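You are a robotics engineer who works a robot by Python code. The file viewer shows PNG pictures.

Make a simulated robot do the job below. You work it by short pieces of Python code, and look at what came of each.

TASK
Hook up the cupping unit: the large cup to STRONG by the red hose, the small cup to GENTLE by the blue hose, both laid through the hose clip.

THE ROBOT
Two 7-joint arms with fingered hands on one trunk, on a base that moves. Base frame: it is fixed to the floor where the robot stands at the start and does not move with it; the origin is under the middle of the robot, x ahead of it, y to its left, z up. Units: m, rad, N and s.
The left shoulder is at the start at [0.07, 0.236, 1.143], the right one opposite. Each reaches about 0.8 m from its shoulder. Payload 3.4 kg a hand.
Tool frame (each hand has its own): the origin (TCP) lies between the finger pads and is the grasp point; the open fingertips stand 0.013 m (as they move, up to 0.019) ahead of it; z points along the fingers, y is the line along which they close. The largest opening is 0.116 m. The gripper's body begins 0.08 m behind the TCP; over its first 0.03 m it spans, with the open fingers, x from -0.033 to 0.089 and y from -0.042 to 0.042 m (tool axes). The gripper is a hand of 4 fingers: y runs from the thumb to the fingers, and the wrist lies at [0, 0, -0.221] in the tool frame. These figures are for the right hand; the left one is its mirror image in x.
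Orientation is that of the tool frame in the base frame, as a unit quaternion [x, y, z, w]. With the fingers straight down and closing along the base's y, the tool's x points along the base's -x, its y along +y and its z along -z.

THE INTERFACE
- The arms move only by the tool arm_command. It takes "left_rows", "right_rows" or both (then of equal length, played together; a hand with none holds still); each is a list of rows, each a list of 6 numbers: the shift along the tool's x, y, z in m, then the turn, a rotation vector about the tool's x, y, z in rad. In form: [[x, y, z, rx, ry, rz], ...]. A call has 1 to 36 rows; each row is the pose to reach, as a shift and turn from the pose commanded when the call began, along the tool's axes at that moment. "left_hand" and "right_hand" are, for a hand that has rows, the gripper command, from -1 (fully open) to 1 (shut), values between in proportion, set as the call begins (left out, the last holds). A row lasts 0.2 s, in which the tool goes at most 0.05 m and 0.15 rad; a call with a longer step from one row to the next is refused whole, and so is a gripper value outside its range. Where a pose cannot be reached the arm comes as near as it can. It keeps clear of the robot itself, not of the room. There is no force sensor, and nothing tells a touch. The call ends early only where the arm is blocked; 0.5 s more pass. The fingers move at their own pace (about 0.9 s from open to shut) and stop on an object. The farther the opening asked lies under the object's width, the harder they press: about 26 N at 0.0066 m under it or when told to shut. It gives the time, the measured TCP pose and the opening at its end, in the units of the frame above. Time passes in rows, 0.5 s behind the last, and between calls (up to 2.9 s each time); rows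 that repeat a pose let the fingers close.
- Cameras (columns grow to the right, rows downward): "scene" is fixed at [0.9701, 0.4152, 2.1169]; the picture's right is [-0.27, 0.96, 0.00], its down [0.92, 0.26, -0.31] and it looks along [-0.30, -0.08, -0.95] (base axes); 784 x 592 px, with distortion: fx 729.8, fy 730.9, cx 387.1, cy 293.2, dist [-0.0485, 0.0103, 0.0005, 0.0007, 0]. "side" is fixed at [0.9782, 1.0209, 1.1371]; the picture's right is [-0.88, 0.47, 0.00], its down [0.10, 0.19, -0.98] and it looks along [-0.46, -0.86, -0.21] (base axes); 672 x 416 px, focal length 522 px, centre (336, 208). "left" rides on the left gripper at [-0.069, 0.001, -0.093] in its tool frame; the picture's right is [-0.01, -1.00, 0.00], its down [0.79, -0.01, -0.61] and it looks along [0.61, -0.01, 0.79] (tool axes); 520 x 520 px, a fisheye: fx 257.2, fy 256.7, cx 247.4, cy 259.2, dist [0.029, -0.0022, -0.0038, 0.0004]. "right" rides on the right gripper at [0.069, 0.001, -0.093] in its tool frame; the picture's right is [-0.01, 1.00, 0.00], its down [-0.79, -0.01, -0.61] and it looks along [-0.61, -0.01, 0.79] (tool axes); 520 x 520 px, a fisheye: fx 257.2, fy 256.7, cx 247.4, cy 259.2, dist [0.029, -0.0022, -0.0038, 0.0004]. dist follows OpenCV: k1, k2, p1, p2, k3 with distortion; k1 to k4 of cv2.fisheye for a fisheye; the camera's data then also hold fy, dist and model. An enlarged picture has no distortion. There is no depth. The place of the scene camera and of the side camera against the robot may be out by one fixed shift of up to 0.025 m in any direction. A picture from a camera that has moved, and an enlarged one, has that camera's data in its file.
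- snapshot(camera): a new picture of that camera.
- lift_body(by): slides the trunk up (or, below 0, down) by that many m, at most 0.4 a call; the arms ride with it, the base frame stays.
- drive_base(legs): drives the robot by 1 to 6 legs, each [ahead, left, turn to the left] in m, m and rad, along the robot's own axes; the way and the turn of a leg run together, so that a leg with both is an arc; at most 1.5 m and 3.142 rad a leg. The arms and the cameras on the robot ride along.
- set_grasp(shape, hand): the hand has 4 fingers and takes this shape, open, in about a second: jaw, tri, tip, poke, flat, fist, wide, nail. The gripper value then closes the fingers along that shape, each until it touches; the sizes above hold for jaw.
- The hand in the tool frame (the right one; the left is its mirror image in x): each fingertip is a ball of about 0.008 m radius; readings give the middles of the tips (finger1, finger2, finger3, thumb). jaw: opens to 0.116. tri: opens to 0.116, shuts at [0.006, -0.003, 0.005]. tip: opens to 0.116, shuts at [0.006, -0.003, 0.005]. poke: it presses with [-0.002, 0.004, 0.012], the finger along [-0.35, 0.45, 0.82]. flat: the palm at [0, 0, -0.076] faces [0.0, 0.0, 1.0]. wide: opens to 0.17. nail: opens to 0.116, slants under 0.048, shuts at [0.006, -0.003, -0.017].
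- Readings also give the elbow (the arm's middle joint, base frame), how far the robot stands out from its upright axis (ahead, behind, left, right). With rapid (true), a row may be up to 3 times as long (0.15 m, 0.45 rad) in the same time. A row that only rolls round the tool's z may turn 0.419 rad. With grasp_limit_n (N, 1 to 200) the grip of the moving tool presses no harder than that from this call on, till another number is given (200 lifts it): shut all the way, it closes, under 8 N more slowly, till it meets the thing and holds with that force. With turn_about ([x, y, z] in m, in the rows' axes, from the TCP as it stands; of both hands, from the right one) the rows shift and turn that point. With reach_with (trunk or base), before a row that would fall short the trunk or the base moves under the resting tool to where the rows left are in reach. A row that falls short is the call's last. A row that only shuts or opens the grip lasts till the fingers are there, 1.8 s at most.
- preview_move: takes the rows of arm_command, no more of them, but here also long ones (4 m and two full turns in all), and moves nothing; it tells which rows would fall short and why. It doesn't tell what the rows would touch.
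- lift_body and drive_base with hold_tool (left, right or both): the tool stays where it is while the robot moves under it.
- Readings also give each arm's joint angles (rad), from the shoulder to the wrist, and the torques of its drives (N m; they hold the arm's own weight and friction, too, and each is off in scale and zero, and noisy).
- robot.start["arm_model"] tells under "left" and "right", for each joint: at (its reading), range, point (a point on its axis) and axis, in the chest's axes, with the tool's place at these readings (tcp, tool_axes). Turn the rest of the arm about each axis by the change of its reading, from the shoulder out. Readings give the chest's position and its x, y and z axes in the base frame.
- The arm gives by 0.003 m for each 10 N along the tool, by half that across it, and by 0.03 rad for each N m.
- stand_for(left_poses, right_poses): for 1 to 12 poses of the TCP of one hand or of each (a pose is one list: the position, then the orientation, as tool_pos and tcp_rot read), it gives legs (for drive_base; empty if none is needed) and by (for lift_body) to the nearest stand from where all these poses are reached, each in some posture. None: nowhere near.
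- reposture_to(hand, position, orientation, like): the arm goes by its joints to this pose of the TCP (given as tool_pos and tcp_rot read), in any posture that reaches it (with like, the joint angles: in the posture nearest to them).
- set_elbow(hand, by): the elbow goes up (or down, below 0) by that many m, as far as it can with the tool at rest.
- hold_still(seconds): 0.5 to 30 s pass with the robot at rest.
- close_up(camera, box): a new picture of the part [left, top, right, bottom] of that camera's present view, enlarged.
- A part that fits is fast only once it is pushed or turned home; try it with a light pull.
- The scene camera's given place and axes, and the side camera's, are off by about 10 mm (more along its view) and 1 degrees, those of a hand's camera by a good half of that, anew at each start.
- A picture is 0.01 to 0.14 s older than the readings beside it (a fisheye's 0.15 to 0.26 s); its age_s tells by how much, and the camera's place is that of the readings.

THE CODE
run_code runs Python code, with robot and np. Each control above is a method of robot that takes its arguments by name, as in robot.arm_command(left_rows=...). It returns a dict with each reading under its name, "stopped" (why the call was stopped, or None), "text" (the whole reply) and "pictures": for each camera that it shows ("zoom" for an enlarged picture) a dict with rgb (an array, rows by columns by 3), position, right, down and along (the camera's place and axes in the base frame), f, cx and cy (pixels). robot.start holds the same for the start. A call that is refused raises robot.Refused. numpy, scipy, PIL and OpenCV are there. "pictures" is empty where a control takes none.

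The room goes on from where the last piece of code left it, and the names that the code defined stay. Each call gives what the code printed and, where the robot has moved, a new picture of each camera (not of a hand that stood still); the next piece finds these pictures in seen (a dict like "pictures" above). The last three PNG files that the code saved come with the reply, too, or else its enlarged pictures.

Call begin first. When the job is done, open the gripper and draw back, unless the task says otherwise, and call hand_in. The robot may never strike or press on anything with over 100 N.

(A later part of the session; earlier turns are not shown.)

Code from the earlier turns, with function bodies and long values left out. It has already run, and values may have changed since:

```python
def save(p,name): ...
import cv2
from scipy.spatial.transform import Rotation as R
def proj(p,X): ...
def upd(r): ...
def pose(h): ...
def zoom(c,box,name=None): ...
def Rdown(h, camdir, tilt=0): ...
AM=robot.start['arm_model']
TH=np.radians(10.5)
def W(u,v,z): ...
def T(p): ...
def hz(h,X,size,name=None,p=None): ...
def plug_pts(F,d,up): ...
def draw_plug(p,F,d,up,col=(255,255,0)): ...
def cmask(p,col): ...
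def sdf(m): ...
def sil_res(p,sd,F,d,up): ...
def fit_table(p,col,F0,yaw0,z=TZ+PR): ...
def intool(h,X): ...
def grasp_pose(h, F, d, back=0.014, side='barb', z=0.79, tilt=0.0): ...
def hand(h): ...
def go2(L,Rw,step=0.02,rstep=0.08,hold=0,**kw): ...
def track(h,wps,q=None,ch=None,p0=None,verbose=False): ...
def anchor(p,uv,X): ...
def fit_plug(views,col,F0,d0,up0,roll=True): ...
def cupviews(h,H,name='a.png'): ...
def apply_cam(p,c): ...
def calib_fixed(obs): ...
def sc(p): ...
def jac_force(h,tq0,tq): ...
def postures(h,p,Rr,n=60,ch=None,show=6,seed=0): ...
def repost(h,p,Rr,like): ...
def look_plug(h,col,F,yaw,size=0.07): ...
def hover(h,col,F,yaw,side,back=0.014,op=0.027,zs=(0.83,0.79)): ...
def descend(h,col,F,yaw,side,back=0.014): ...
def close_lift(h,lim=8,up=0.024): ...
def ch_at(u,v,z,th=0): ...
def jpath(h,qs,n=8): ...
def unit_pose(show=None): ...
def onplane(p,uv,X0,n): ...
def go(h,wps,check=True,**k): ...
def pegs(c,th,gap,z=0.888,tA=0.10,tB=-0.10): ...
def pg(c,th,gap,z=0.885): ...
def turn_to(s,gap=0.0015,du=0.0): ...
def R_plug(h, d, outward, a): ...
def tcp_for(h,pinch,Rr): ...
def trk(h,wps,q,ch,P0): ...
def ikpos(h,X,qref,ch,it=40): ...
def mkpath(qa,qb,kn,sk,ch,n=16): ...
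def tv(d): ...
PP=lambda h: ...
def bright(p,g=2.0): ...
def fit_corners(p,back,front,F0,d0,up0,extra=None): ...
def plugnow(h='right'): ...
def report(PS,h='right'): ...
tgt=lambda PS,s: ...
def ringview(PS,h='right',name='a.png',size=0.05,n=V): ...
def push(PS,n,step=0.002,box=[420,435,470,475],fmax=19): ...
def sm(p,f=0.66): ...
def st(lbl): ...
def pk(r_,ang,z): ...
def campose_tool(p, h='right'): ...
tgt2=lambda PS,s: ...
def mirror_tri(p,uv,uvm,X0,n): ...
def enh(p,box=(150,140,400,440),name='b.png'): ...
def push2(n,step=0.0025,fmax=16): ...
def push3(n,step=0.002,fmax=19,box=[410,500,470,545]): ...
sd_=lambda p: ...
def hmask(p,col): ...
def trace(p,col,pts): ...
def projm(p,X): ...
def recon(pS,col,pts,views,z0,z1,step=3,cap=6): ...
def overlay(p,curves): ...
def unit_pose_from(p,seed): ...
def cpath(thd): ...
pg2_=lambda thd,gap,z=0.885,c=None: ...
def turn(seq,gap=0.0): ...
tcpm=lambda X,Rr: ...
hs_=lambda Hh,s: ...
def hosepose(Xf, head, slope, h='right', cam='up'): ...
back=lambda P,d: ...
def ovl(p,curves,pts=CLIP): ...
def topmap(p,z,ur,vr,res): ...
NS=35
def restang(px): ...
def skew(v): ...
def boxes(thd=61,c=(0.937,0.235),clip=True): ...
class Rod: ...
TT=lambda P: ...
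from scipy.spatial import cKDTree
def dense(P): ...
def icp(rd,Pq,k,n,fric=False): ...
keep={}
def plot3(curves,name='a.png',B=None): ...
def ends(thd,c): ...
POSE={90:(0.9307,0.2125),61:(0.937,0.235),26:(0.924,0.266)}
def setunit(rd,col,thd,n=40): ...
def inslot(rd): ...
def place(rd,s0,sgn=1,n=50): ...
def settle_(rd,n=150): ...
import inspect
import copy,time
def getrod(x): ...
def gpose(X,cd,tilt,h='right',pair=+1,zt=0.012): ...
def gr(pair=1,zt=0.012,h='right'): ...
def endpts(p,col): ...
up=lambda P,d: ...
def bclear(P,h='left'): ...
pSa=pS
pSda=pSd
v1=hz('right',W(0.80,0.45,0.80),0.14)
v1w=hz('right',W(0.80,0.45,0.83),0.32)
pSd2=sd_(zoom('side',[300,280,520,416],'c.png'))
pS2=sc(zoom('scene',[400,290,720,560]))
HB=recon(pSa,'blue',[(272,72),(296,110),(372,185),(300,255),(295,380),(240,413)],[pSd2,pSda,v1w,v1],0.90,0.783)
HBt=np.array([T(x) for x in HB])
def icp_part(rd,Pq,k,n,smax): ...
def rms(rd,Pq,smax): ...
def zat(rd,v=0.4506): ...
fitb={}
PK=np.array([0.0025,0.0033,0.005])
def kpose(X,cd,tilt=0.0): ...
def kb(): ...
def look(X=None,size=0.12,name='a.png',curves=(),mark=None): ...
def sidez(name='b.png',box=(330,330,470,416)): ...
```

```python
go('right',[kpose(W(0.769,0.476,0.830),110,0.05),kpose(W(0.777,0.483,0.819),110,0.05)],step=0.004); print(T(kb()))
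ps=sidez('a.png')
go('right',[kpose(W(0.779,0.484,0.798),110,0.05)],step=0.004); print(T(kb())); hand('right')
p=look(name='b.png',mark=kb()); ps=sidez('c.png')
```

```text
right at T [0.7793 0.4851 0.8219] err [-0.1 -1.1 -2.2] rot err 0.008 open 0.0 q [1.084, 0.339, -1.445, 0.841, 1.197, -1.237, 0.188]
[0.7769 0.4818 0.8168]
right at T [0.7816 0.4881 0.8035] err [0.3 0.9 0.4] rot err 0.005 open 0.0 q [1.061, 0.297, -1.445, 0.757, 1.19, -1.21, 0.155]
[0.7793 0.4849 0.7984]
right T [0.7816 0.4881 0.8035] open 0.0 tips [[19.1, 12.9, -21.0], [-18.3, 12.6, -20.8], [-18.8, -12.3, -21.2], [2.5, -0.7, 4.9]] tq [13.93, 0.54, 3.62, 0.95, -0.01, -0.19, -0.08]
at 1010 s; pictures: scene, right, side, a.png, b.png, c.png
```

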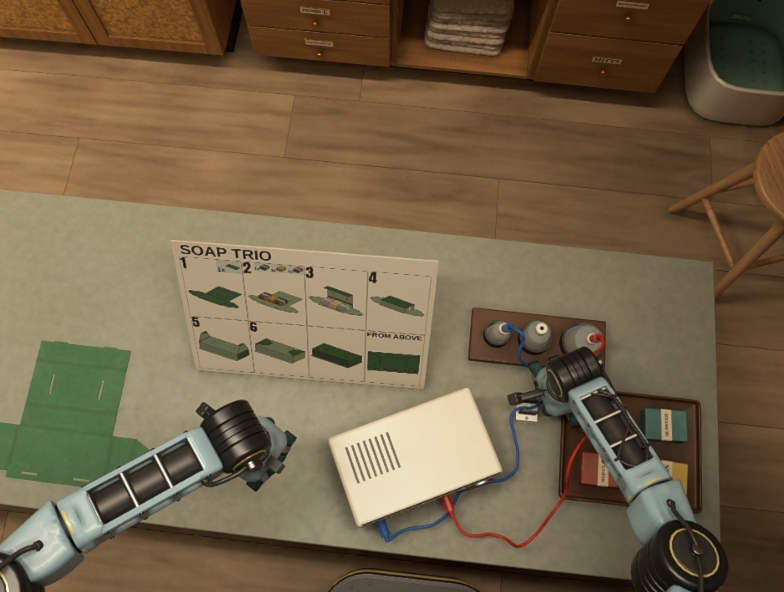

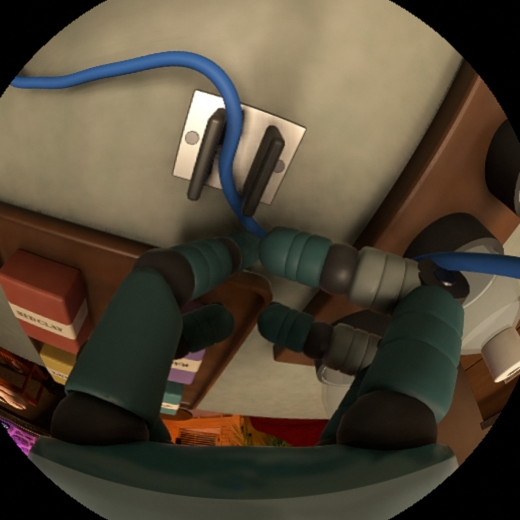

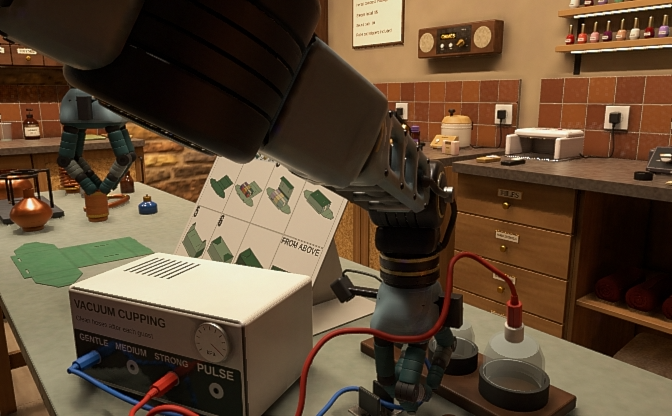

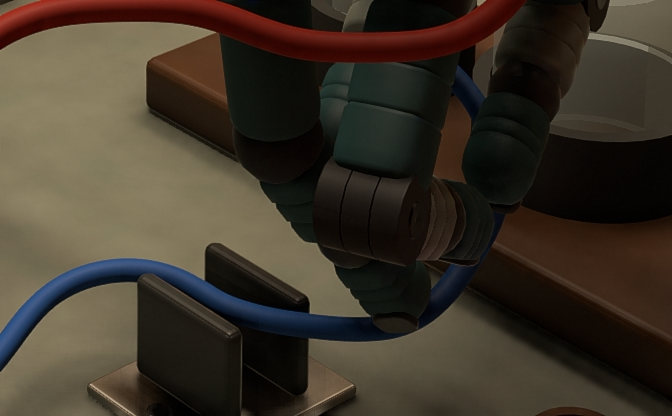

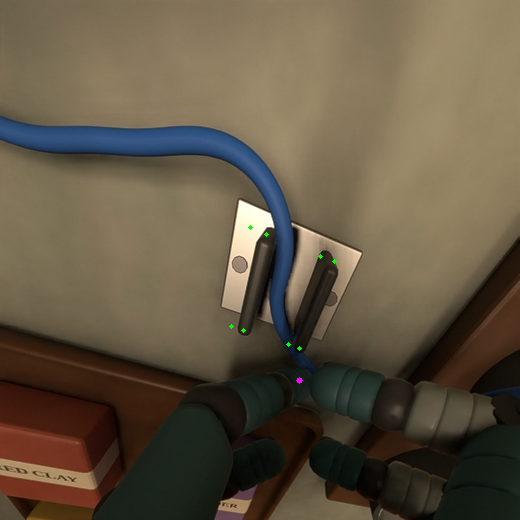

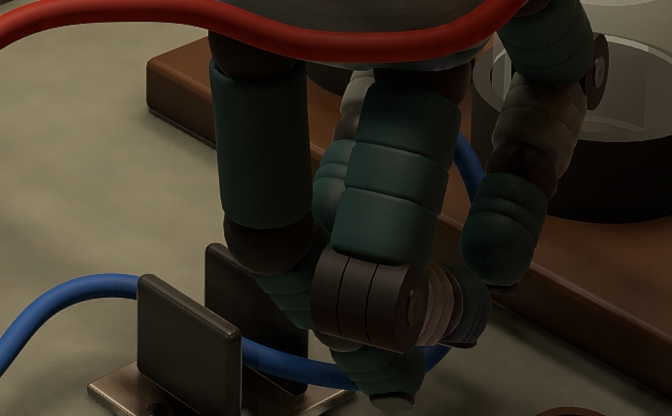

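```python
go('right',[kpose(W(0.779,0.486,0.812),110,0.05)],step=0.003); ps=sidez('a.png')
go('right',[kpose(W(0.781,0.488,0.835),110,0.05)],step=0.004); ps=sidez('b.png')
go('right',[kpose(W(0.783,0.482,0.88),110,0.05)],step=0.008); ps=sidez('c.png')
```

```text
right at T [0.7831 0.4888 0.8164] err [ 1.8 -0.5 -0.7] rot err 0.005 open 0.0 q [1.073, 0.333, -1.442, 0.831, 1.185, -1.241, 0.183]
right at T [0.7817 0.4916 0.8415] err [-1.7  0.3  1.4] rot err 0.005 open 0.0 q [1.1, 0.398, -1.424, 0.942, 1.185, -1.292, 0.227]
right at T [0.7856 0.486  0.8841] err [ 0.3  0.7 -1. ] rot err 0.005 open 0.0 q [1.171, 0.469, -1.436, 1.105, 1.223, -1.377, 0.302]
at 1015 s; pictures: scene, right, side, a.png, b.png, c.png
```

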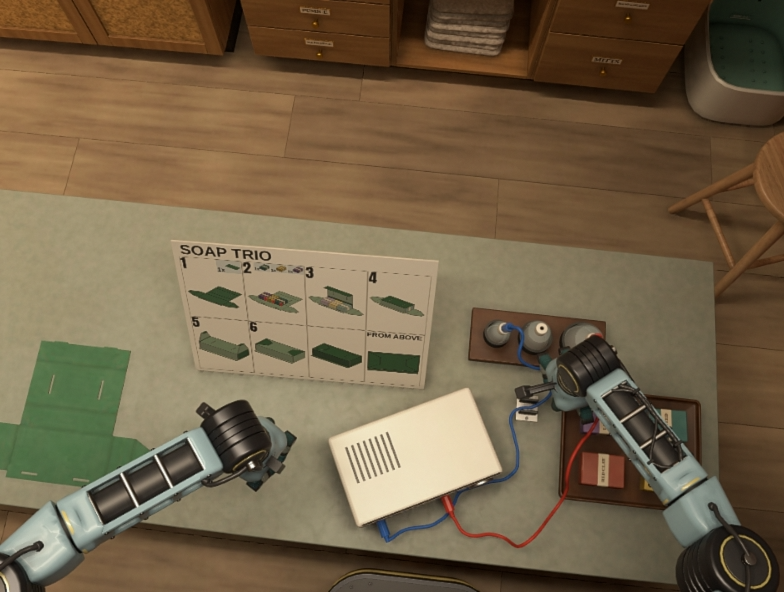

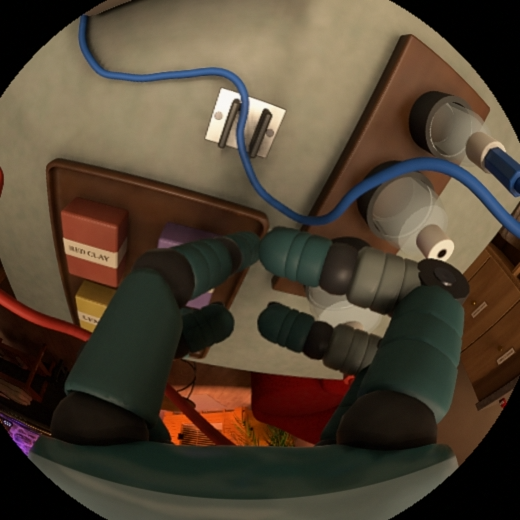

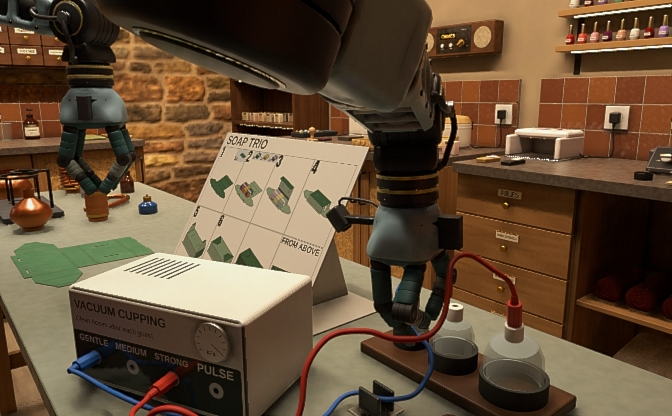

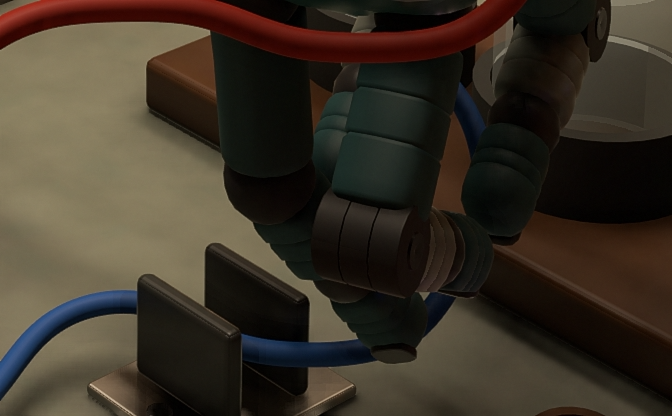

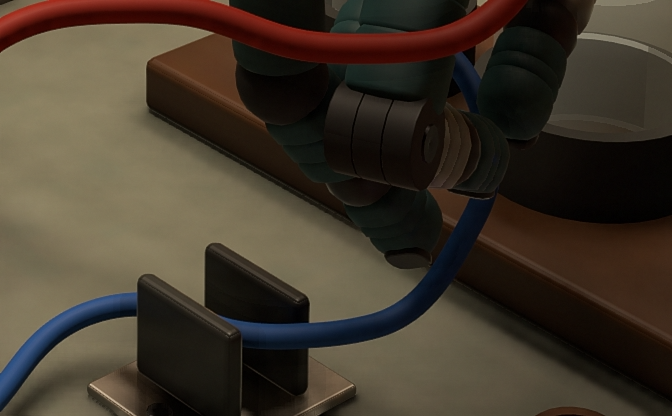

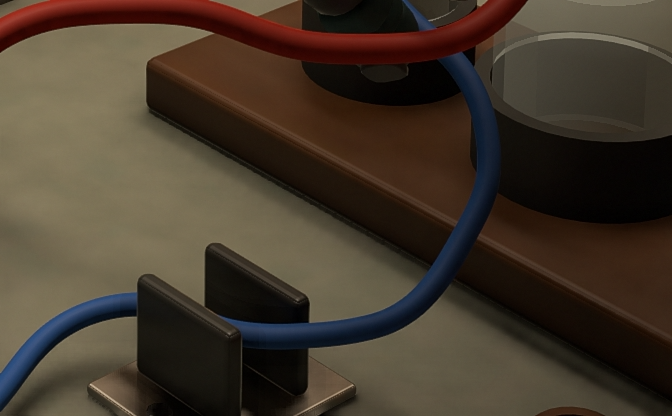

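```python
go('right',[kpose(W(0.81,0.45,0.96),120,0.05),(W(0.93,0.40,1.0),Rdown('right',TH+np.radians(130),0))])
upd(robot.set_grasp(shape='nail',hand='right'))
va=hz('right',W(0.85,0.53,0.90),0.40); 
go('right',[(W(1.04,0.30,0.99),Rdown('right',TH+np.radians(130),0))])
upd(robot.hold_still(seconds=10))
vb=hz('right',W(0.93,0.48,0.86),0.45,'a.png')
pS=sc(zoom('scene',[400,290,720,592],'b.png')); pSd=sd_(zoom('side',[40,220,560,416])); ps=sidez('c.png')
```

```text
right at T [0.9274 0.3975 1.002 ] err [-2.6 -2.5  2. ] rot err 0.009 open 0.0 q [1.257, 0.651, -1.375, 1.92, 1.33, -1.656, 0.525]
right at T [1.0441 0.3041 0.9899] err [ 4.1  4.1 -0.1] rot err 0.002 open 0.116 q [1.203, 0.384, -1.477, 2.117, 1.251, -1.703, 0.99]
at 1029 s; pictures: scene, right, side, a.png, b.png, c.png
```

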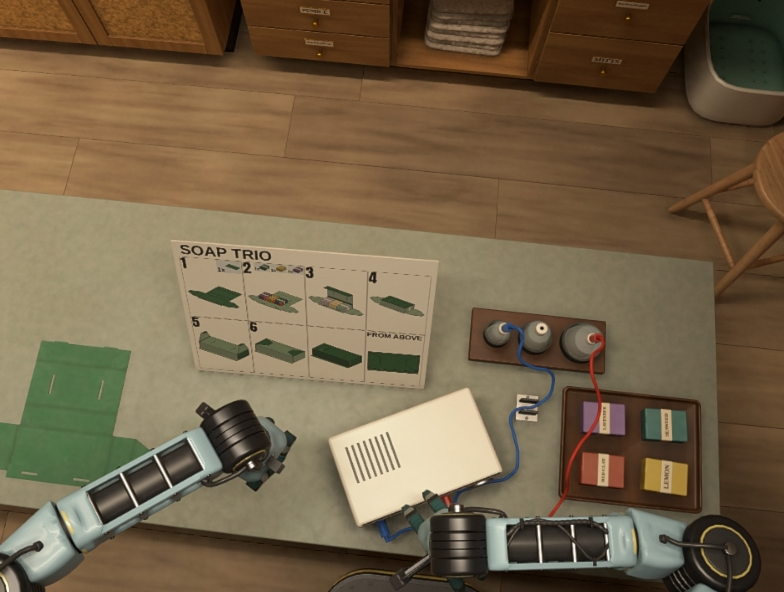

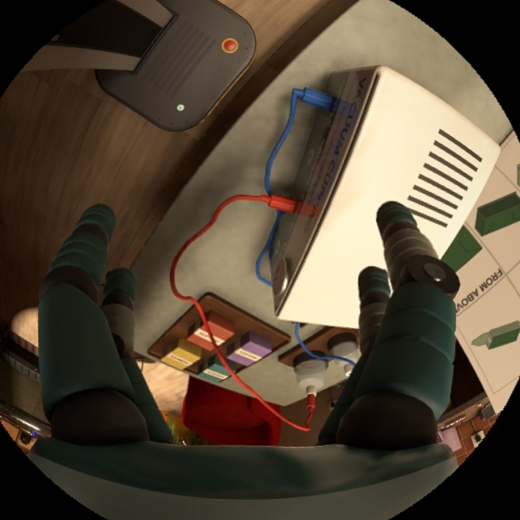

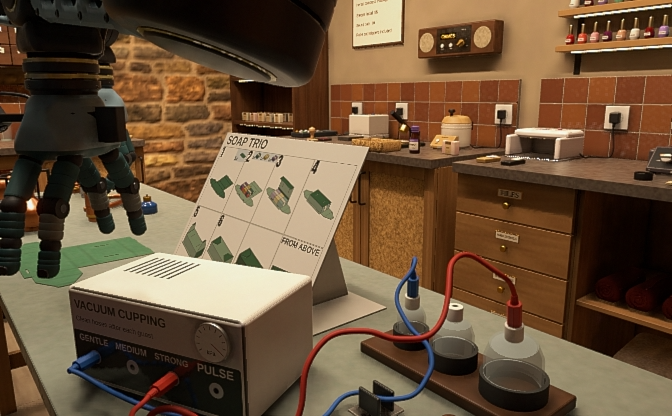

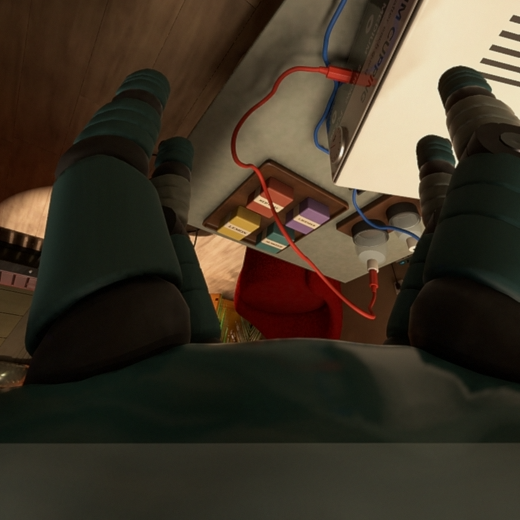

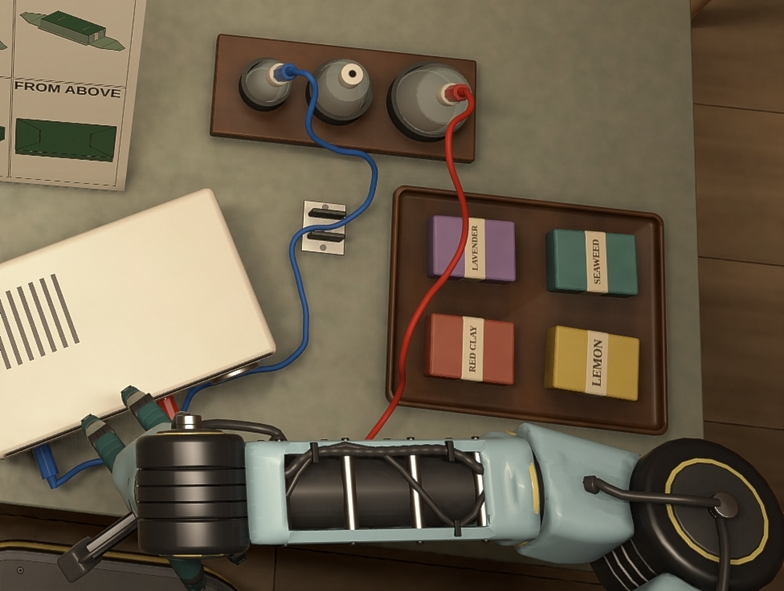

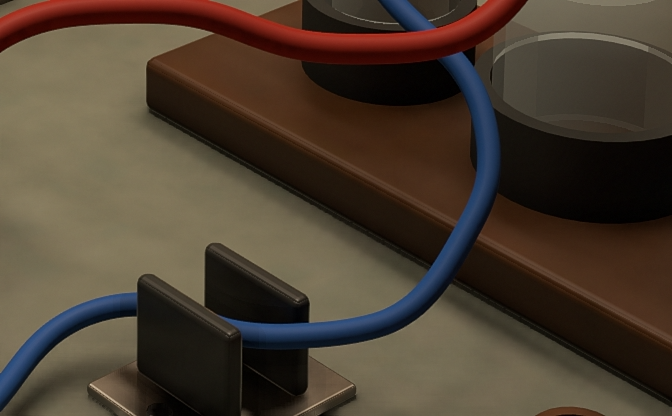

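```python
save(pS2,'a.png'); save(va,'b.png')
Ha=recon(pS,'red',[(464,92),(472,105),(449,140),(465,230),(402,375),(378,430)],[pSd,va,vb,v1w],0.915,0.82)
for i in range(0,len(Ha),4): print(i//2,T(Ha[i]))
save(overlay(pSd,[Ha]),'c.png')
```

```text
0 [0.6937 0.5453 0.9196]
2 [0.7038 0.5441 0.9368]
4 [0.7155 0.5391 0.952 ]
6 [0.7287 0.5263 0.9596]
8 [0.7466 0.5194 0.9637]
10 [0.7656 0.521  0.9637]
12 [0.7791 0.5292 0.9518]
14 [0.7946 0.5374 0.9427]
16 [0.8091 0.5428 0.9303]
18 [0.8262 0.5426 0.9205]
20 [0.8404 0.5383 0.911 ]
22 [0.8568 0.5277 0.9142]
24 [0.872  0.5159 0.9195]
26 [0.8894 0.5063 0.92  ]
28 [0.9073 0.4992 0.92  ]
30 [0.9216 0.4987 0.907 ]
32 [0.9304 0.5017 0.8894]
34 [0.9375 0.5063 0.8713]
36 [0.9447 0.5089 0.8529]
38 [0.9594 0.5052 0.8403]
40 [0.9758 0.4964 0.8341]
at 1029 s; pictures: a.png, b.png, c.png
```

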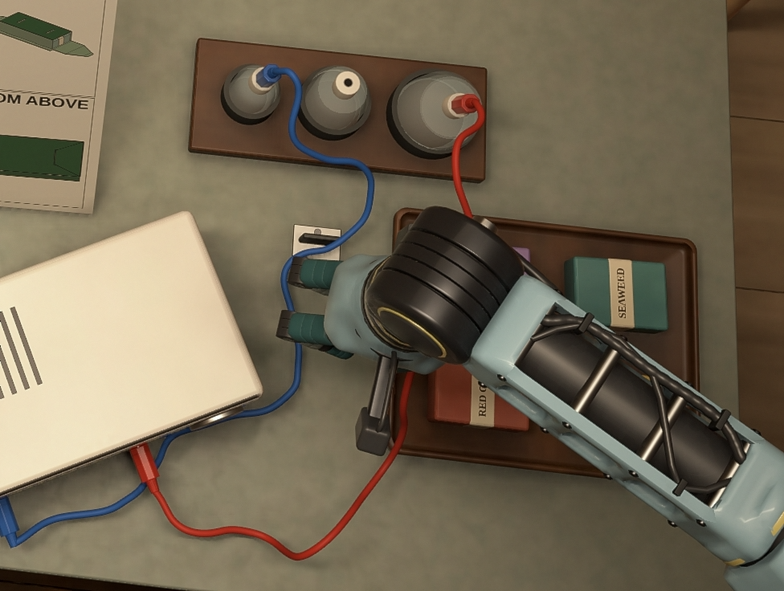

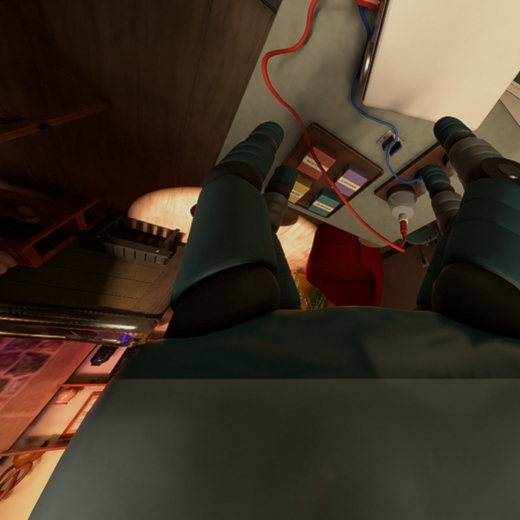

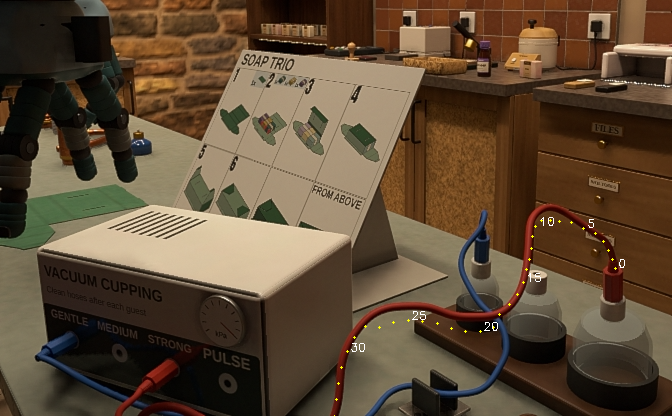

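```python
Ha=recon(pS,'red',[(464,92),(472,105),(449,140),(465,230),(402,375),(394,405)],[pSd,pSd],0.915,0.84)
Hb=recon(pS2,'red',[(401,445),(345,520),(297,557),(230,530),(190,531),(154,488)],[vb,va,v1w,pSd],T(Ha[-1])[2],0.825)
print(T(Ha[-1]),T(Hb[0]),len(Ha),len(Hb))
i0=np.argmin(np.linalg.norm(Ha-Hb[0],axis=1)); HR=np.r_[Ha[:i0],Hb]
for i in range(0,len(HR),4): print(i//2,T(HR[i]))
save(overlay(pSd,[HR]),'a.png'); save(overlay(vb,[HR]),'b.png')
HRt=np.array([T(x) for x in HR]); rd=copy.deepcopy(keep['red',2.0,600]); setunit(rd,'red',26); print(rd.root,rd.ax,rd.end); print(icp(rd,HRt,2e4,30),icp(rd,HRt,2e3,30)); rd.anc=None; settle_(rd,100); print(rms(rd,HRt,1)); red0=rd
plot3([(HRt,(0,0,0),2),(rd.X,(255,0,0),1)],'c.png',B=boxes(26,POSE[26]))
```

```text
[0.9553 0.5067 0.8457] [0.9529 0.5089 0.8429] 78 58
0 [0.6922 0.5466 0.9145]
2 [0.7038 0.5461 0.9298]
4 [0.7128 0.541  0.9468]
6 [0.7235 0.5319 0.9608]
8 [0.7361 0.5204 0.9711]
10 [0.755  0.5168 0.9737]
12 [0.7729 0.5218 0.9674]
14 [0.7855 0.5306 0.9547]
16 [0.7972 0.5387 0.9407]
18 [0.8119 0.5433 0.9281]
20 [0.8301 0.5411 0.9214]
22 [0.8479 0.5323 0.9229]
24 [0.8635 0.5208 0.9275]
26 [0.8797 0.5097 0.9306]
28 [0.8975 0.5012 0.9288]
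30 [0.914  0.4979 0.9184]
32 [0.9256 0.4992 0.9024]
34 [0.9328 0.5031 0.8841]
36 [0.943  0.5065 0.8674]
38 [0.9528 0.5068 0.85  ]
40 [0.965  0.5021 0.8376]
42 [0.9809 0.4914 0.8402]
44 [0.9935 0.4807 0.8514]
46 [1.0047 0.471  0.8648]
48 [1.0183 0.4596 0.8737]
50 [1.0325 0.4459 0.8731]
52 [1.0406 0.4365 0.8583]
54 [1.0396 0.4257 0.8427]
56 [1.0325 0.4151 0.8274]
58 [1.0283 0.3972 0.8241]
60 [1.029  0.3802 0.8339]
62 [1.0327 0.3636 0.8349]
64 [1.0303 0.3469 0.8246]
66 [1.0173 0.3335 0.819 ]
[0.689 0.543 0.915] [0.148  0.0691 0.9866] [1.0049 0.3226 0.825 ]
0.0038785714479496252 0.006513863355928492
0.04911466121359063
at 1029 s; pictures: a.png, b.png, c.png
```

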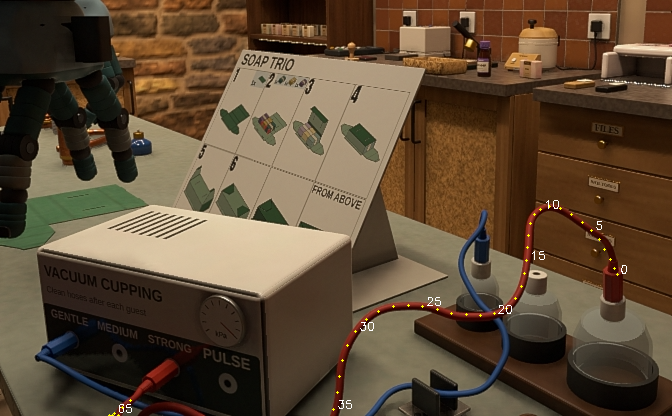

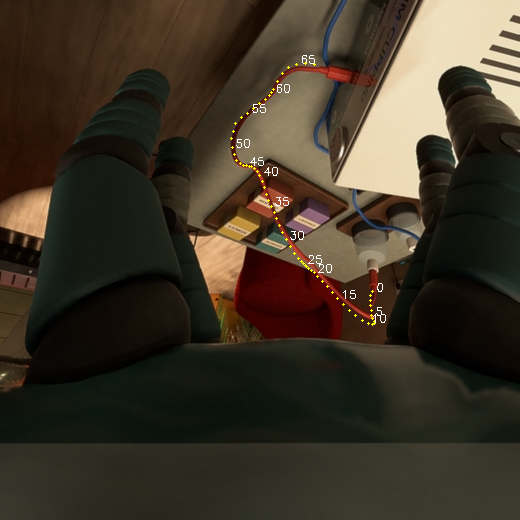

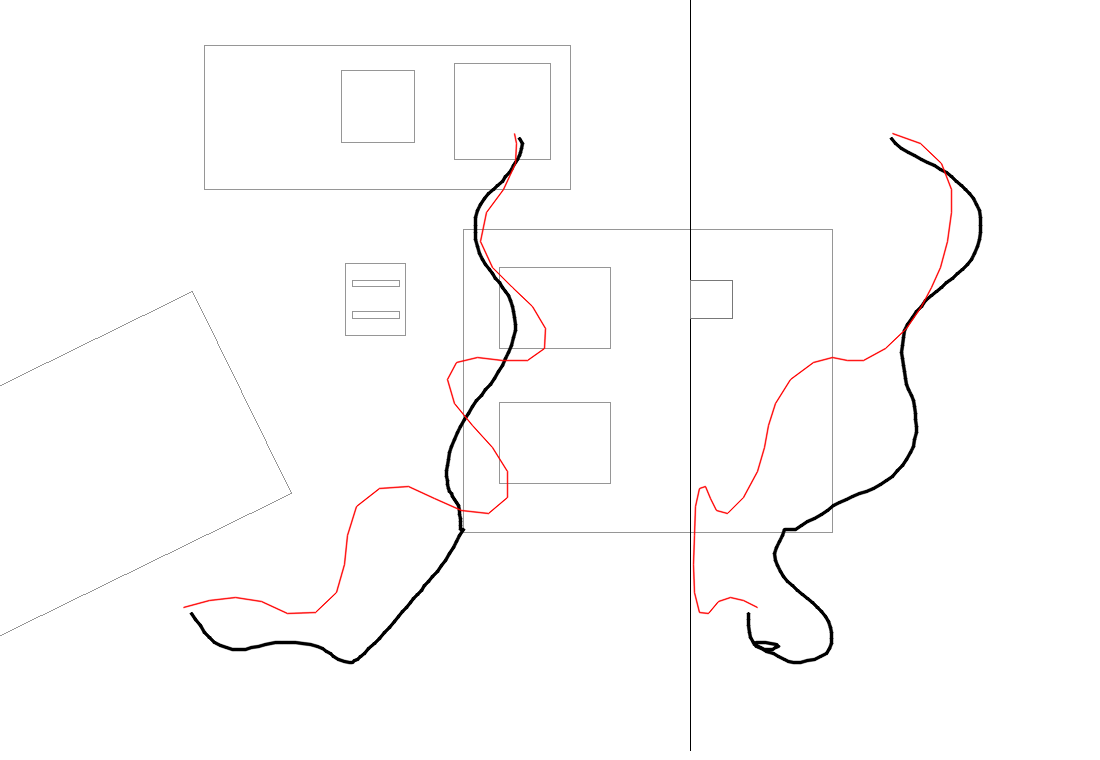

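```python
nU=np.array([np.cos(np.radians(26)),np.sin(np.radians(26)),0])
class Rod2(Rod):
    def step(s,guide=None,**kw):
        k=np.zeros(len(s.P)); G=s.P.copy()
        if guide is not None: k=guide[0].copy(); G=guide[1].copy()
        k[-4]=s.kend/s.l**3; G[-4]=s.end+nU*s.l
        return Rod.step(s,(k,G),**kw)
def mk(w,kroot,kend,gj=0.75):
    rd=copy.deepcopy(keep['red',2.0,600]); setunit(rd,'red',26,n=5); rd.__class__=Rod2; rd.w=w; rd.kend=kend; rd.K[:,0]=gj/rd.l; rd.K[0]=np.array([0,kroot,kroot])/rd.l; rd.root=np.array([0.691,0.5455,0.914]); return rd
fr={}
t0=time.time()
for w in (30,100,200,400):
    for kr,ke in ((2,2),(0.5,0.5),(0.2,0.2)):
        rd=mk(w,kr,ke); a=icp(rd,HRt,2e4,30); b=icp(rd,HRt,1e3,30); rd.anc=None; settle_(rd,120); fr[w,kr]=rd; print(w,kr,round(a*1e3,1),round(b*1e3,1),round(rms(rd,HRt,1)*1e3,1),round(time.time()-t0))
plot3([(HRt,(0,0,0),2)]+[(fr[k].X,c,1) for k,c in(((30,2),(255,0,0)),((100,2),(0,160,0)),((200,2),(0,0,255)),((100,0.5),(200,0,200)))],'a.png',B=boxes(26,POSE[26]))
```

```text
30 2 3.6 6.5 29.7 1
30 0.5 3.6 6.7 30.8 2
30 0.2 3.7 7.3 32.8 3
100 2 3.6 6.4 21.4 4
100 0.5 3.6 6.6 19.2 5
100 0.2 3.7 7.3 24.9 6
200 2 3.6 6.3 12.3 8
200 0.5 3.6 6.7 20.2 9
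200 0.2 3.7 7.4 36.0 10
400 2 3.6 6.5 26.7 11
400 0.5 3.6 7.0 28.5 12
400 0.2 3.7 7.9 34.9 14
at 1029 s; pictures: a.png
```

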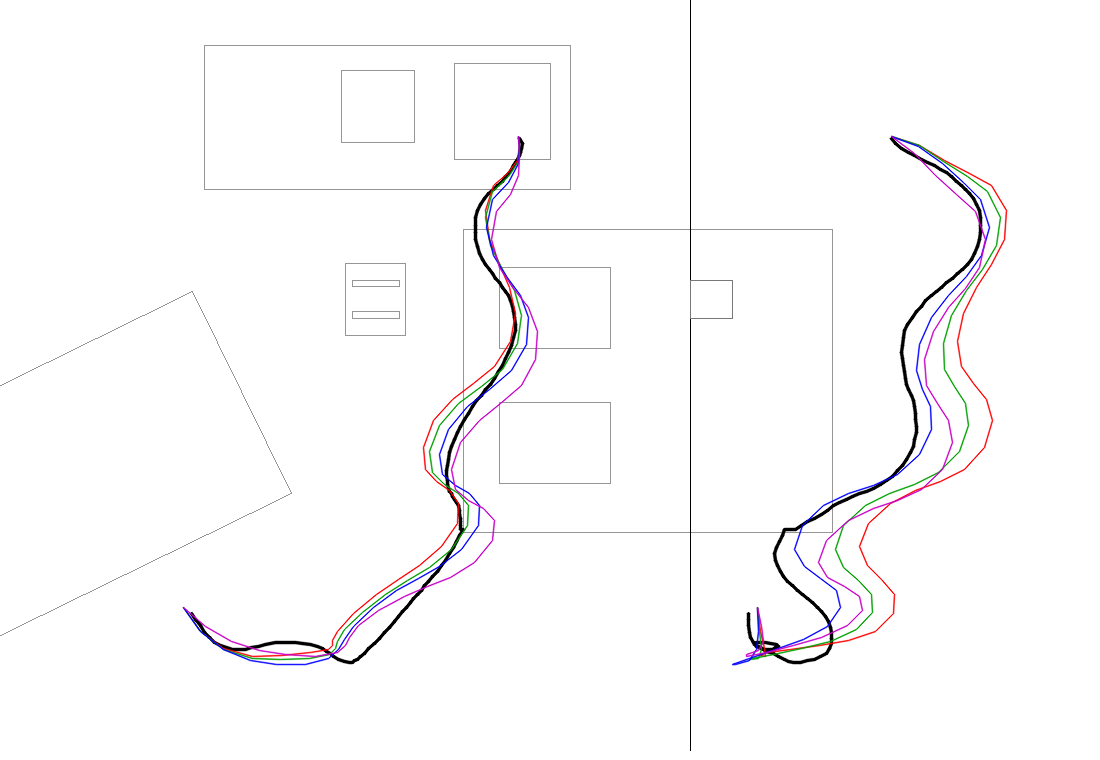

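```python
rd=mk(240,2,2); icp(rd,HRt,2e4,30); icp(rd,HRt,1e3,30); rd.anc=None; settle_(rd,120); print(rms(rd,HRt,1)); red0=rd
simr={}; t0=time.time()
for sgn in (1,-1):
    for s0 in (0.23,0.26,0.29,0.32,0.35,0.38,0.41,0.44):
        rd=copy.deepcopy(red0); F=place(rd,s0,sgn); held=rd.X.copy(); settle_(rd,160); simr[s0,sgn]=(rd,held)
        print(sgn,s0,F,inslot(rd),round(time.time()-t0))
```

```text
0.01180055959136713
1 0.23 [  446.  -520. -1540.] out 2
1 0.26 [  19. -157. -574.] out 4
1 0.29 [-108. -132. -535.] s 25-31 v 0.466-0.437 z 0.822-0.787 6
1 0.32 [-285.  -57. -498.] s 30-34 v 0.466-0.435 z 0.808-0.796 8
1 0.35 [-408.   19. -163.] s 33-36 v 0.466-0.435 z 0.798-0.792 10
1 0.38 [-658.  123. -130.] s 36-39 v 0.466-0.435 z 0.798-0.787 12
1 0.41 [-1769.   409.  -647.] s 37-40 v 0.453-0.437 z 0.820-0.795 14
1 0.44 [-4507.  1922. -1580.] out 16
-1 0.23 [ 1237. -1416. -3048.] out 18
-1 0.26 [  397.  -833. -1453.] out 20
-1 0.29 [ -709.   203. -1180.] out 22
-1 0.32 [-504.  210. -580.] s 30-34 v 0.437-0.462 z 0.794-0.787 24
-1 0.35 [-590.  250. -353.] s 32-36 v 0.435-0.463 z 0.821-0.799 26
-1 0.38 [-1009.   390.  -351.] out 28
-1 0.41 [-1858.  1339. -1079.] s 37-40 v 0.463-0.448 z 0.816-0.794 30
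-1 0.44 [-6353.  4262. -1694.] out 32
at 1029 s; pictures: none, as the robot has not moved
```

```python
plot3([(HBt,(0,0,255),1),(simr[0.35,1][0].X,(255,0,0),2),(simr[0.38,1][0].X,(0,160,0),2),(simr[0.32,1][0].X,(200,0,200),1)],'a.png',B=boxes(26,POSE[26]))
for k in (0.35,0.38):
    D=dense(simr[k,1][0].X); print(k)
    for s in range(20,52,2): print(s,np.round(D[s*20],3))
D=dense(red0.X); print('now model')
for s in range(26,48,2): print(s,np.round(D[s*20],3),np.round(HRt[s*2],3))
```

```text
0.35
20 [0.77  0.466 0.893]
22 [0.777 0.47  0.876]
24 [0.784 0.483 0.861]
26 [0.79  0.495 0.847]
28 [0.797 0.5   0.83 ]
30 [0.803 0.494 0.813]
32 [0.806 0.478 0.801]
34 [0.806 0.459 0.796]
36 [0.806 0.439 0.793]
38 [0.813 0.421 0.789]
40 [0.828 0.41  0.785]
42 [0.847 0.411 0.783]
44 [0.864 0.421 0.783]
46 [0.88  0.433 0.784]
48 [0.897 0.443 0.785]
50 [0.916 0.444 0.787]
0.38
20 [0.776 0.499 0.894]
22 [0.787 0.502 0.879]
24 [0.801 0.511 0.867]
26 [0.815 0.519 0.855]
28 [0.826 0.52  0.839]
30 [0.83  0.511 0.823]
32 [0.826 0.496 0.811]
34 [0.816 0.48  0.804]
36 [0.807 0.464 0.797]
38 [0.804 0.446 0.791]
40 [0.814 0.43  0.785]
42 [0.832 0.425 0.783]
44 [0.852 0.429 0.785]
46 [0.87  0.437 0.788]
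48 [0.888 0.443 0.791]
50 [0.908 0.442 0.793]
now model
26 [0.874 0.511 0.931] [0.88  0.51  0.931]
28 [0.89  0.499 0.929] [0.898 0.501 0.929]
30 [0.906 0.495 0.919] [0.914 0.498 0.918]
32 [0.918 0.499 0.903] [0.926 0.499 0.902]
34 [0.924 0.508 0.887] [0.933 0.503 0.884]
36 [0.93  0.517 0.87 ] [0.943 0.506 0.867]
38 [0.94  0.521 0.854] [0.953 0.507 0.85 ]
40 [0.954 0.517 0.842] [0.965 0.502 0.838]
42 [0.969 0.505 0.841] [0.981 0.491 0.84 ]
44 [0.979 0.49  0.849] [0.993 0.481 0.851]
46 [0.987 0.476 0.861] [1.005 0.471 0.865]
at 1029 s; pictures: a.png
```

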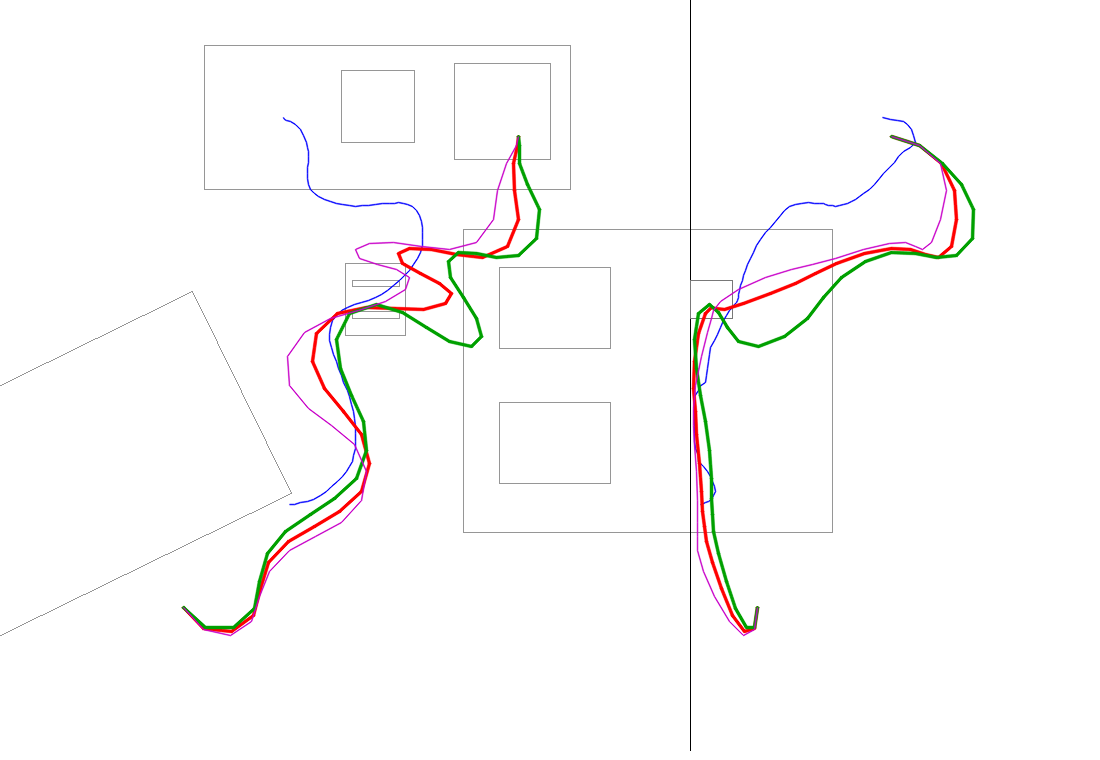

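```python
def rootload(rd):
    rd.step(); F=rd.F; Ft=F.sum(0); b=rd.root-0.125*rd.ax; M=np.cross(rd.P-b,F).sum(0); return np.round(Ft),np.round(M,1)
print('now',rootload(red0))
for k in (0.32,0.35,0.38): print(k,rootload(simr[k,1][0]))
def frame_at(rd,s):
    i=int(s/rd.l); return rd.Rm[i]
for s in (0.27,0.31,0.35,0.39,0.41,0.43,0.45,0.47):
    A=frame_at(red0,s)
    for k in (0.35,0.38):
        B=frame_at(simr[k,1][0],s); Q=R.from_matrix(B@A.T); print(s,k,'t0',np.round(A[:,0],2),'t1',np.round(B[:,0],2),'rotvec',np.round(Q.as_rotvec(degrees=True)),round(np.degrees(Q.magnitude())))
```

```text
now (array([  82.,  -16., -134.]), array([ 2.1, 32.4, -2.6]))
0.32 (array([ -71.,   11., -167.]), array([11.8, 10.2, -2. ]))
0.35 (array([ -93.,   20., -147.]), array([ 4.7,  7.4, -1.3]))
0.38 (array([ -81.,   17., -135.]), array([-0.6,  9. , -0.6]))
0.27 0.35 t0 [ 0.76 -0.65 -0.01] t1 [ 0.35  0.39 -0.85] rotvec [-83.  53. 107.] 145
0.27 0.38 t0 [ 0.76 -0.65 -0.01] t1 [ 0.62  0.17 -0.77] rotvec [-69.  61.  79.] 121
0.31 0.35 t0 [ 0.65  0.14 -0.75] t1 [ 0.18 -0.74 -0.65] rotvec [-87.  57.  90.] 138
0.31 0.38 t0 [ 0.65  0.14 -0.75] t1 [-0.14 -0.73 -0.67] rotvec [-68.  68.  63.] 115
0.35 0.35 t0 [ 0.27  0.48 -0.84] t1 [-0.03 -0.99 -0.15] rotvec [-102.   52.   67.] 133
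0.35 0.38 t0 [ 0.27  0.48 -0.84] t1 [-0.52 -0.8  -0.29] rotvec [-77.  66.  44.] 111
0.39 0.35 t0 [ 0.68 -0.06 -0.73] t1 [ 0.65 -0.72 -0.24] rotvec [-109.   40.   47.] 125
0.39 0.38 t0 [ 0.68 -0.06 -0.73] t1 [ 0.3  -0.89 -0.34] rotvec [-88.  54.  30.] 108
0.41 0.35 t0 [ 0.8  -0.56 -0.24] t1 [ 0.98 -0.15 -0.15] rotvec [-106.   39.   40.] 119
0.41 0.38 t0 [ 0.8  -0.56 -0.24] t1 [ 0.88 -0.45 -0.16] rotvec [-89.  49.  26.] 105
0.43 0.35 t0 [ 0.58 -0.74  0.34] t1 [ 0.91  0.42 -0.01] rotvec [-102.   40.   35.] 115
0.43 0.38 t0 [ 0.58 -0.74  0.34] t1 [0.99 0.12 0.06] rotvec [-86.  49.  24.] 102
0.45 0.35 t0 [ 0.39 -0.71  0.58] t1 [0.77 0.64 0.05] rotvec [-99.  41.  33.] 113
0.45 0.38 t0 [ 0.39 -0.71  0.58] t1 [0.91 0.39 0.15] rotvec [-85.  49.  23.] 100
0.47 0.35 t0 [ 0.4  -0.72  0.57] t1 [0.78 0.62 0.06] rotvec [-98.  41.  33.] 112
0.47 0.38 t0 [ 0.4  -0.72  0.57] t1 [0.9  0.41 0.17] rotvec [-86.  46.  25.] 100
at 1029 s; pictures: none, as the robot has not moved
```

```python
import textwrap
src=textwrap.dedent(inspect.getsource(Rod.step))
src=src.replace("def step(s,guide=None,damp=300,mx=0.003,fric=True):","def step3(s,guide=None,damp=300,mx=0.003,fric=True):")
src=src.replace("    dq=np.linalg.solve(Hs,b)","""    s.tor=[]
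    for (m_,Rt_,kr_,lim_) in s.tw:
        t_=s.Rm[m_][:,0]; a_=R.from_matrix(Rt_@s.Rm[m_].T).as_quat(); a_=a_*np.sign(a_[3]+1e-12); an_=2*np.arctan2(a_[:3]@t_,a_[3]); tq_=np.clip(kr_*an_,-lim_,lim_); s.tor.append((an_,tq_))
        v_=np.zeros((NS,3)); v_[:m_+1]=t_; v_=v_.ravel(); b+=tq_*v_; Hs+=min(kr_,lim_/max(abs(an_),1e-3))*np.outer(v_,v_)
    dq=np.linalg.solve(Hs,b)""")
exec(src)
class Rod3(Rod):
    def step(s,guide=None,**kw):
        k=np.zeros(len(s.P)); G=s.P.copy()
        if guide is not None: k=guide[0].copy(); G=guide[1].copy()
        k[-4]=s.kend/s.l**3; G[-4]=s.end+nU*s.l; s.tw=list(s.tw0)+list(s.tw1)
        return step3(s,(k,G),**kw)
def as3(rd,clamp=0.0):
    rd=copy.deepcopy(rd); rd.__class__=Rod3; rd.tw1=[]; rd.tw0=[(0,rd.Rm[0].copy(),60,clamp),(NS-1,rd.Rm[-1].copy(),60,clamp)] if clamp else []; return rd
print(np.round(AM['right']['range'],2))
for cl in (1e3,):
  for s0 in (0.32,0.35,0.38):
    rd=as3(red0,cl); F=place(rd,s0,1); settle_(rd,160); A=frame_at(red0,0.43); B=frame_at(rd,0.43); print(cl,s0,F,inslot(rd),np.round(R.from_matrix(B@A.T).as_rotvec(degrees=True)),np.round(rd.tor,2).tolist()); simr[s0,'cl']=rd
outs=[simr[k][0] for k in((0.23,1),(0.26,1),(0.44,1),(0.38,-1))]
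plot3([(o.X,(150,150,150),1) for o in outs]+[(simr[0.35,'cl'].X,(255,0,0),2),(simr[0.38,'cl'].X,(0,160,0),2)],'a.png',B=boxes(26,POSE[26]))
```

```text
[[-1.15  2.97]
 [-0.4   2.57]
 [-2.57  2.57]
 [ 0.03  2.51]
 [-2.86  2.86]
 [-2.01  2.01]
 [-3.    3.  ]]
1000.0 0.32 [-356. -131. -336.] s 31-34 v 0.466-0.436 z 0.791-0.787 [-106.   34.   38.] [[0.08, 4.98], [0.09, 5.42]]
1000.0 0.35 [-456.  -57. -136.] s 34-37 v 0.465-0.436 z 0.792-0.788 [-95.  42.  28.] [[0.06, 3.47], [0.09, 5.38]]
1000.0 0.38 [-713.  108.  -94.] s 36-40 v 0.466-0.435 z 0.802-0.786 [-72.  45.  20.] [[0.04, 2.24], [0.1, 5.7]]
at 1029 s; pictures: a.png
```

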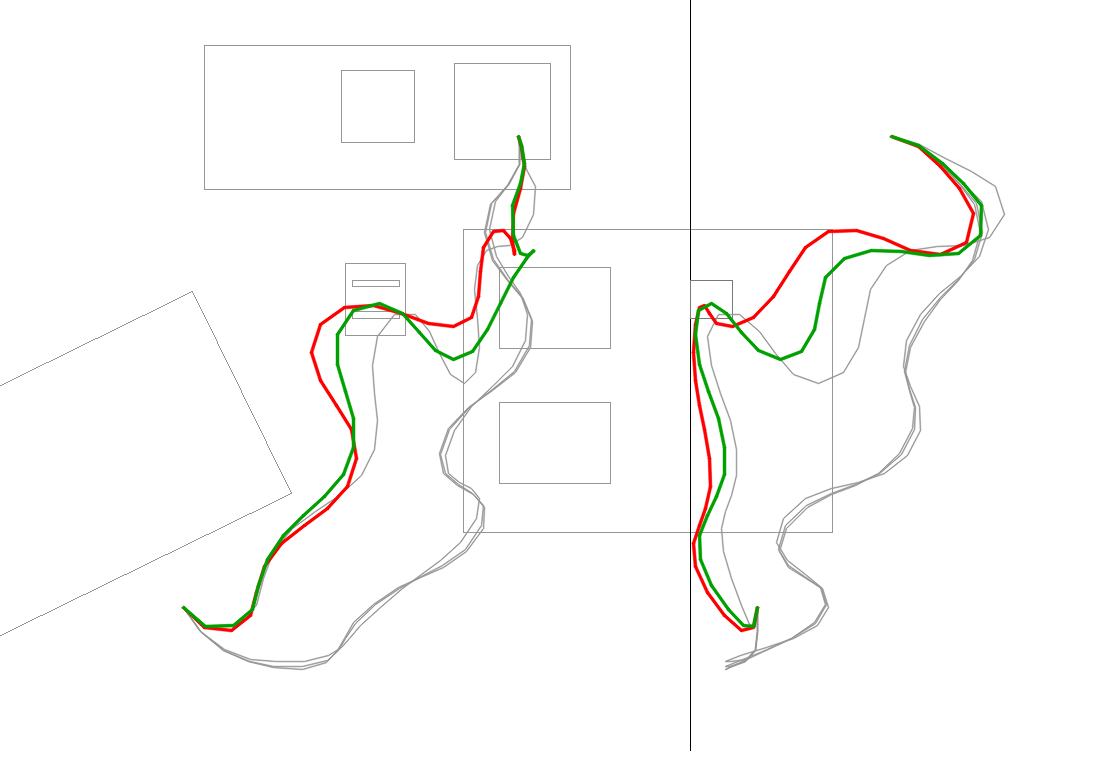

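```python
def Rpinch(t,phi):
    # table-frame tool rotation; tool x = +t (camera downstream); phi>0: tool z leans to the left of t
    t=np.array(t,float)/np.linalg.norm(t); lft=np.cross([0,0,1.],t); lft/=np.linalg.norm(lft); dn=np.cross(lft,t); dn*=-np.sign(dn[2]); z=dn*np.cos(np.radians(phi))+lft*np.sin(np.radians(phi))
    return R.from_matrix(np.c_[t,np.cross(z,t),z])
tdir=lambda h,sl: np.array([np.cos(np.radians(h))*np.cos(np.radians(sl)),np.sin(np.radians(h))*np.cos(np.radians(sl)),np.sin(np.radians(sl))])
def atv(rd):
    P=dense(rd.X); o=[]
    for v in (0.466,0.45,0.435):
        i=560+np.argmax(P[560:,1]<v); o.append('%.1f:(%.3f,%.3f)'%(i/20,P[i,0],P[i,2]))
    return ' '.join(o)
def carry(rd,sa,phi0,wps,lim=1e3,n=30):
    ia=np.argmin(abs(rd.sp-sa)); ib=ia+6; k=np.zeros(len(rd.P)); k[[ia,ib]]=1e6; d=np.linalg.norm(rd.P[ib]-rd.P[ia]); m=rd.seg[ia+3]
    X0=rd.P[ia].copy(); R0=Rpinch(rd.P[ib]-rd.P[ia],phi0); rel_=R0.as_matrix().T@rd.Rm[m]; G=rd.P.copy(); out=[]
    for X1,R1 in wps:
        rv=(R1*R0.inv()).as_rotvec()
        for i in range(n+8):
            f=min(1,(i+1)/n); Rr=R.from_rotvec(rv*f)*R0; G[ia]=X0+(np.array(X1)-X0)*f; G[ib]=G[ia]+d*Rr.apply([1,0,0]); rd.tw1=[(m,Rr.as_matrix()@rel_,200,lim)]; rd.step((k,G),mx=0.006)
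        X0,R0=np.array(X1),R1; out.append(rd.X.copy())
    F=np.round((k[:,None]*(G-rd.P)).sum(0)); tq=rd.tor[-1][1]; rd.tw1=[]; return F,tq,out
t0=time.time()
for sa in (0.405,):
  for cl in (0,1e3):
    for phi0,phi1,lim in ((0,0,1e3),(35,-15,1e3),(35,-15,0.01)):
        rd=as3(red0,cl); R1=Rpinch(tdir(-15,10),phi1)
        F,tq,out=carry(rd,sa,phi0,[((0.822,0.412,0.835),R1)],lim,n=50); print(sa,cl,phi0,phi1,lim,F,round(tq,1),atv(rd),round(time.time()-t0))
```

```text
0.405 0 0 0 1000.0 [-339. -133.  119.] 4.8 28.0:(0.811,0.944) 28.0:(0.811,0.944) 28.0:(0.811,0.944) 0
0.405 0 35 -15 1000.0 [-221. -142.  182.] -3.0 28.0:(0.842,0.937) 28.0:(0.842,0.937) 30.8:(0.847,0.914) 1
0.405 0 35 -15 0.01 [-271. -147.  153.] -0.0 28.0:(0.830,0.943) 28.0:(0.830,0.943) 28.0:(0.830,0.943) 1
0.405 1000.0 0 0 1000.0 [-510.  -80.   90.] 4.8 28.0:(0.810,0.943) 28.0:(0.810,0.943) 28.0:(0.810,0.943) 2
0.405 1000.0 35 -15 1000.0 [-448.  -87.  112.] -1.9 28.0:(0.841,0.937) 28.0:(0.841,0.937) 30.4:(0.845,0.919) 2
0.405 1000.0 35 -15 0.01 [-463.  -78.  107.] -0.0 28.0:(0.835,0.941) 28.0:(0.835,0.941) 28.3:(0.836,0.939) 3
at 1029 s; pictures: none, as the robot has not moved
```

```python
cur=[]
for cl,phi0,phi1,lim,c in ((0,35,-15,1e3,(255,0,0)),(1e3,35,-15,1e3,(0,160,0)),(0,35,-15,0.01,(0,0,255))):
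    rd=as3(red0,cl); R1=Rpinch(tdir(-15,10),phi1)
    F,tq,out=carry(rd,0.405,phi0,[((0.822,0.412,0.835),R1)],lim,n=50); cur.append((rd.X,c,2))
plot3([(red0.X,(0,0,0),1)]+cur,'a.png',B=boxes(26,POSE[26]))
```

```text
at 1029 s; pictures: a.png
```

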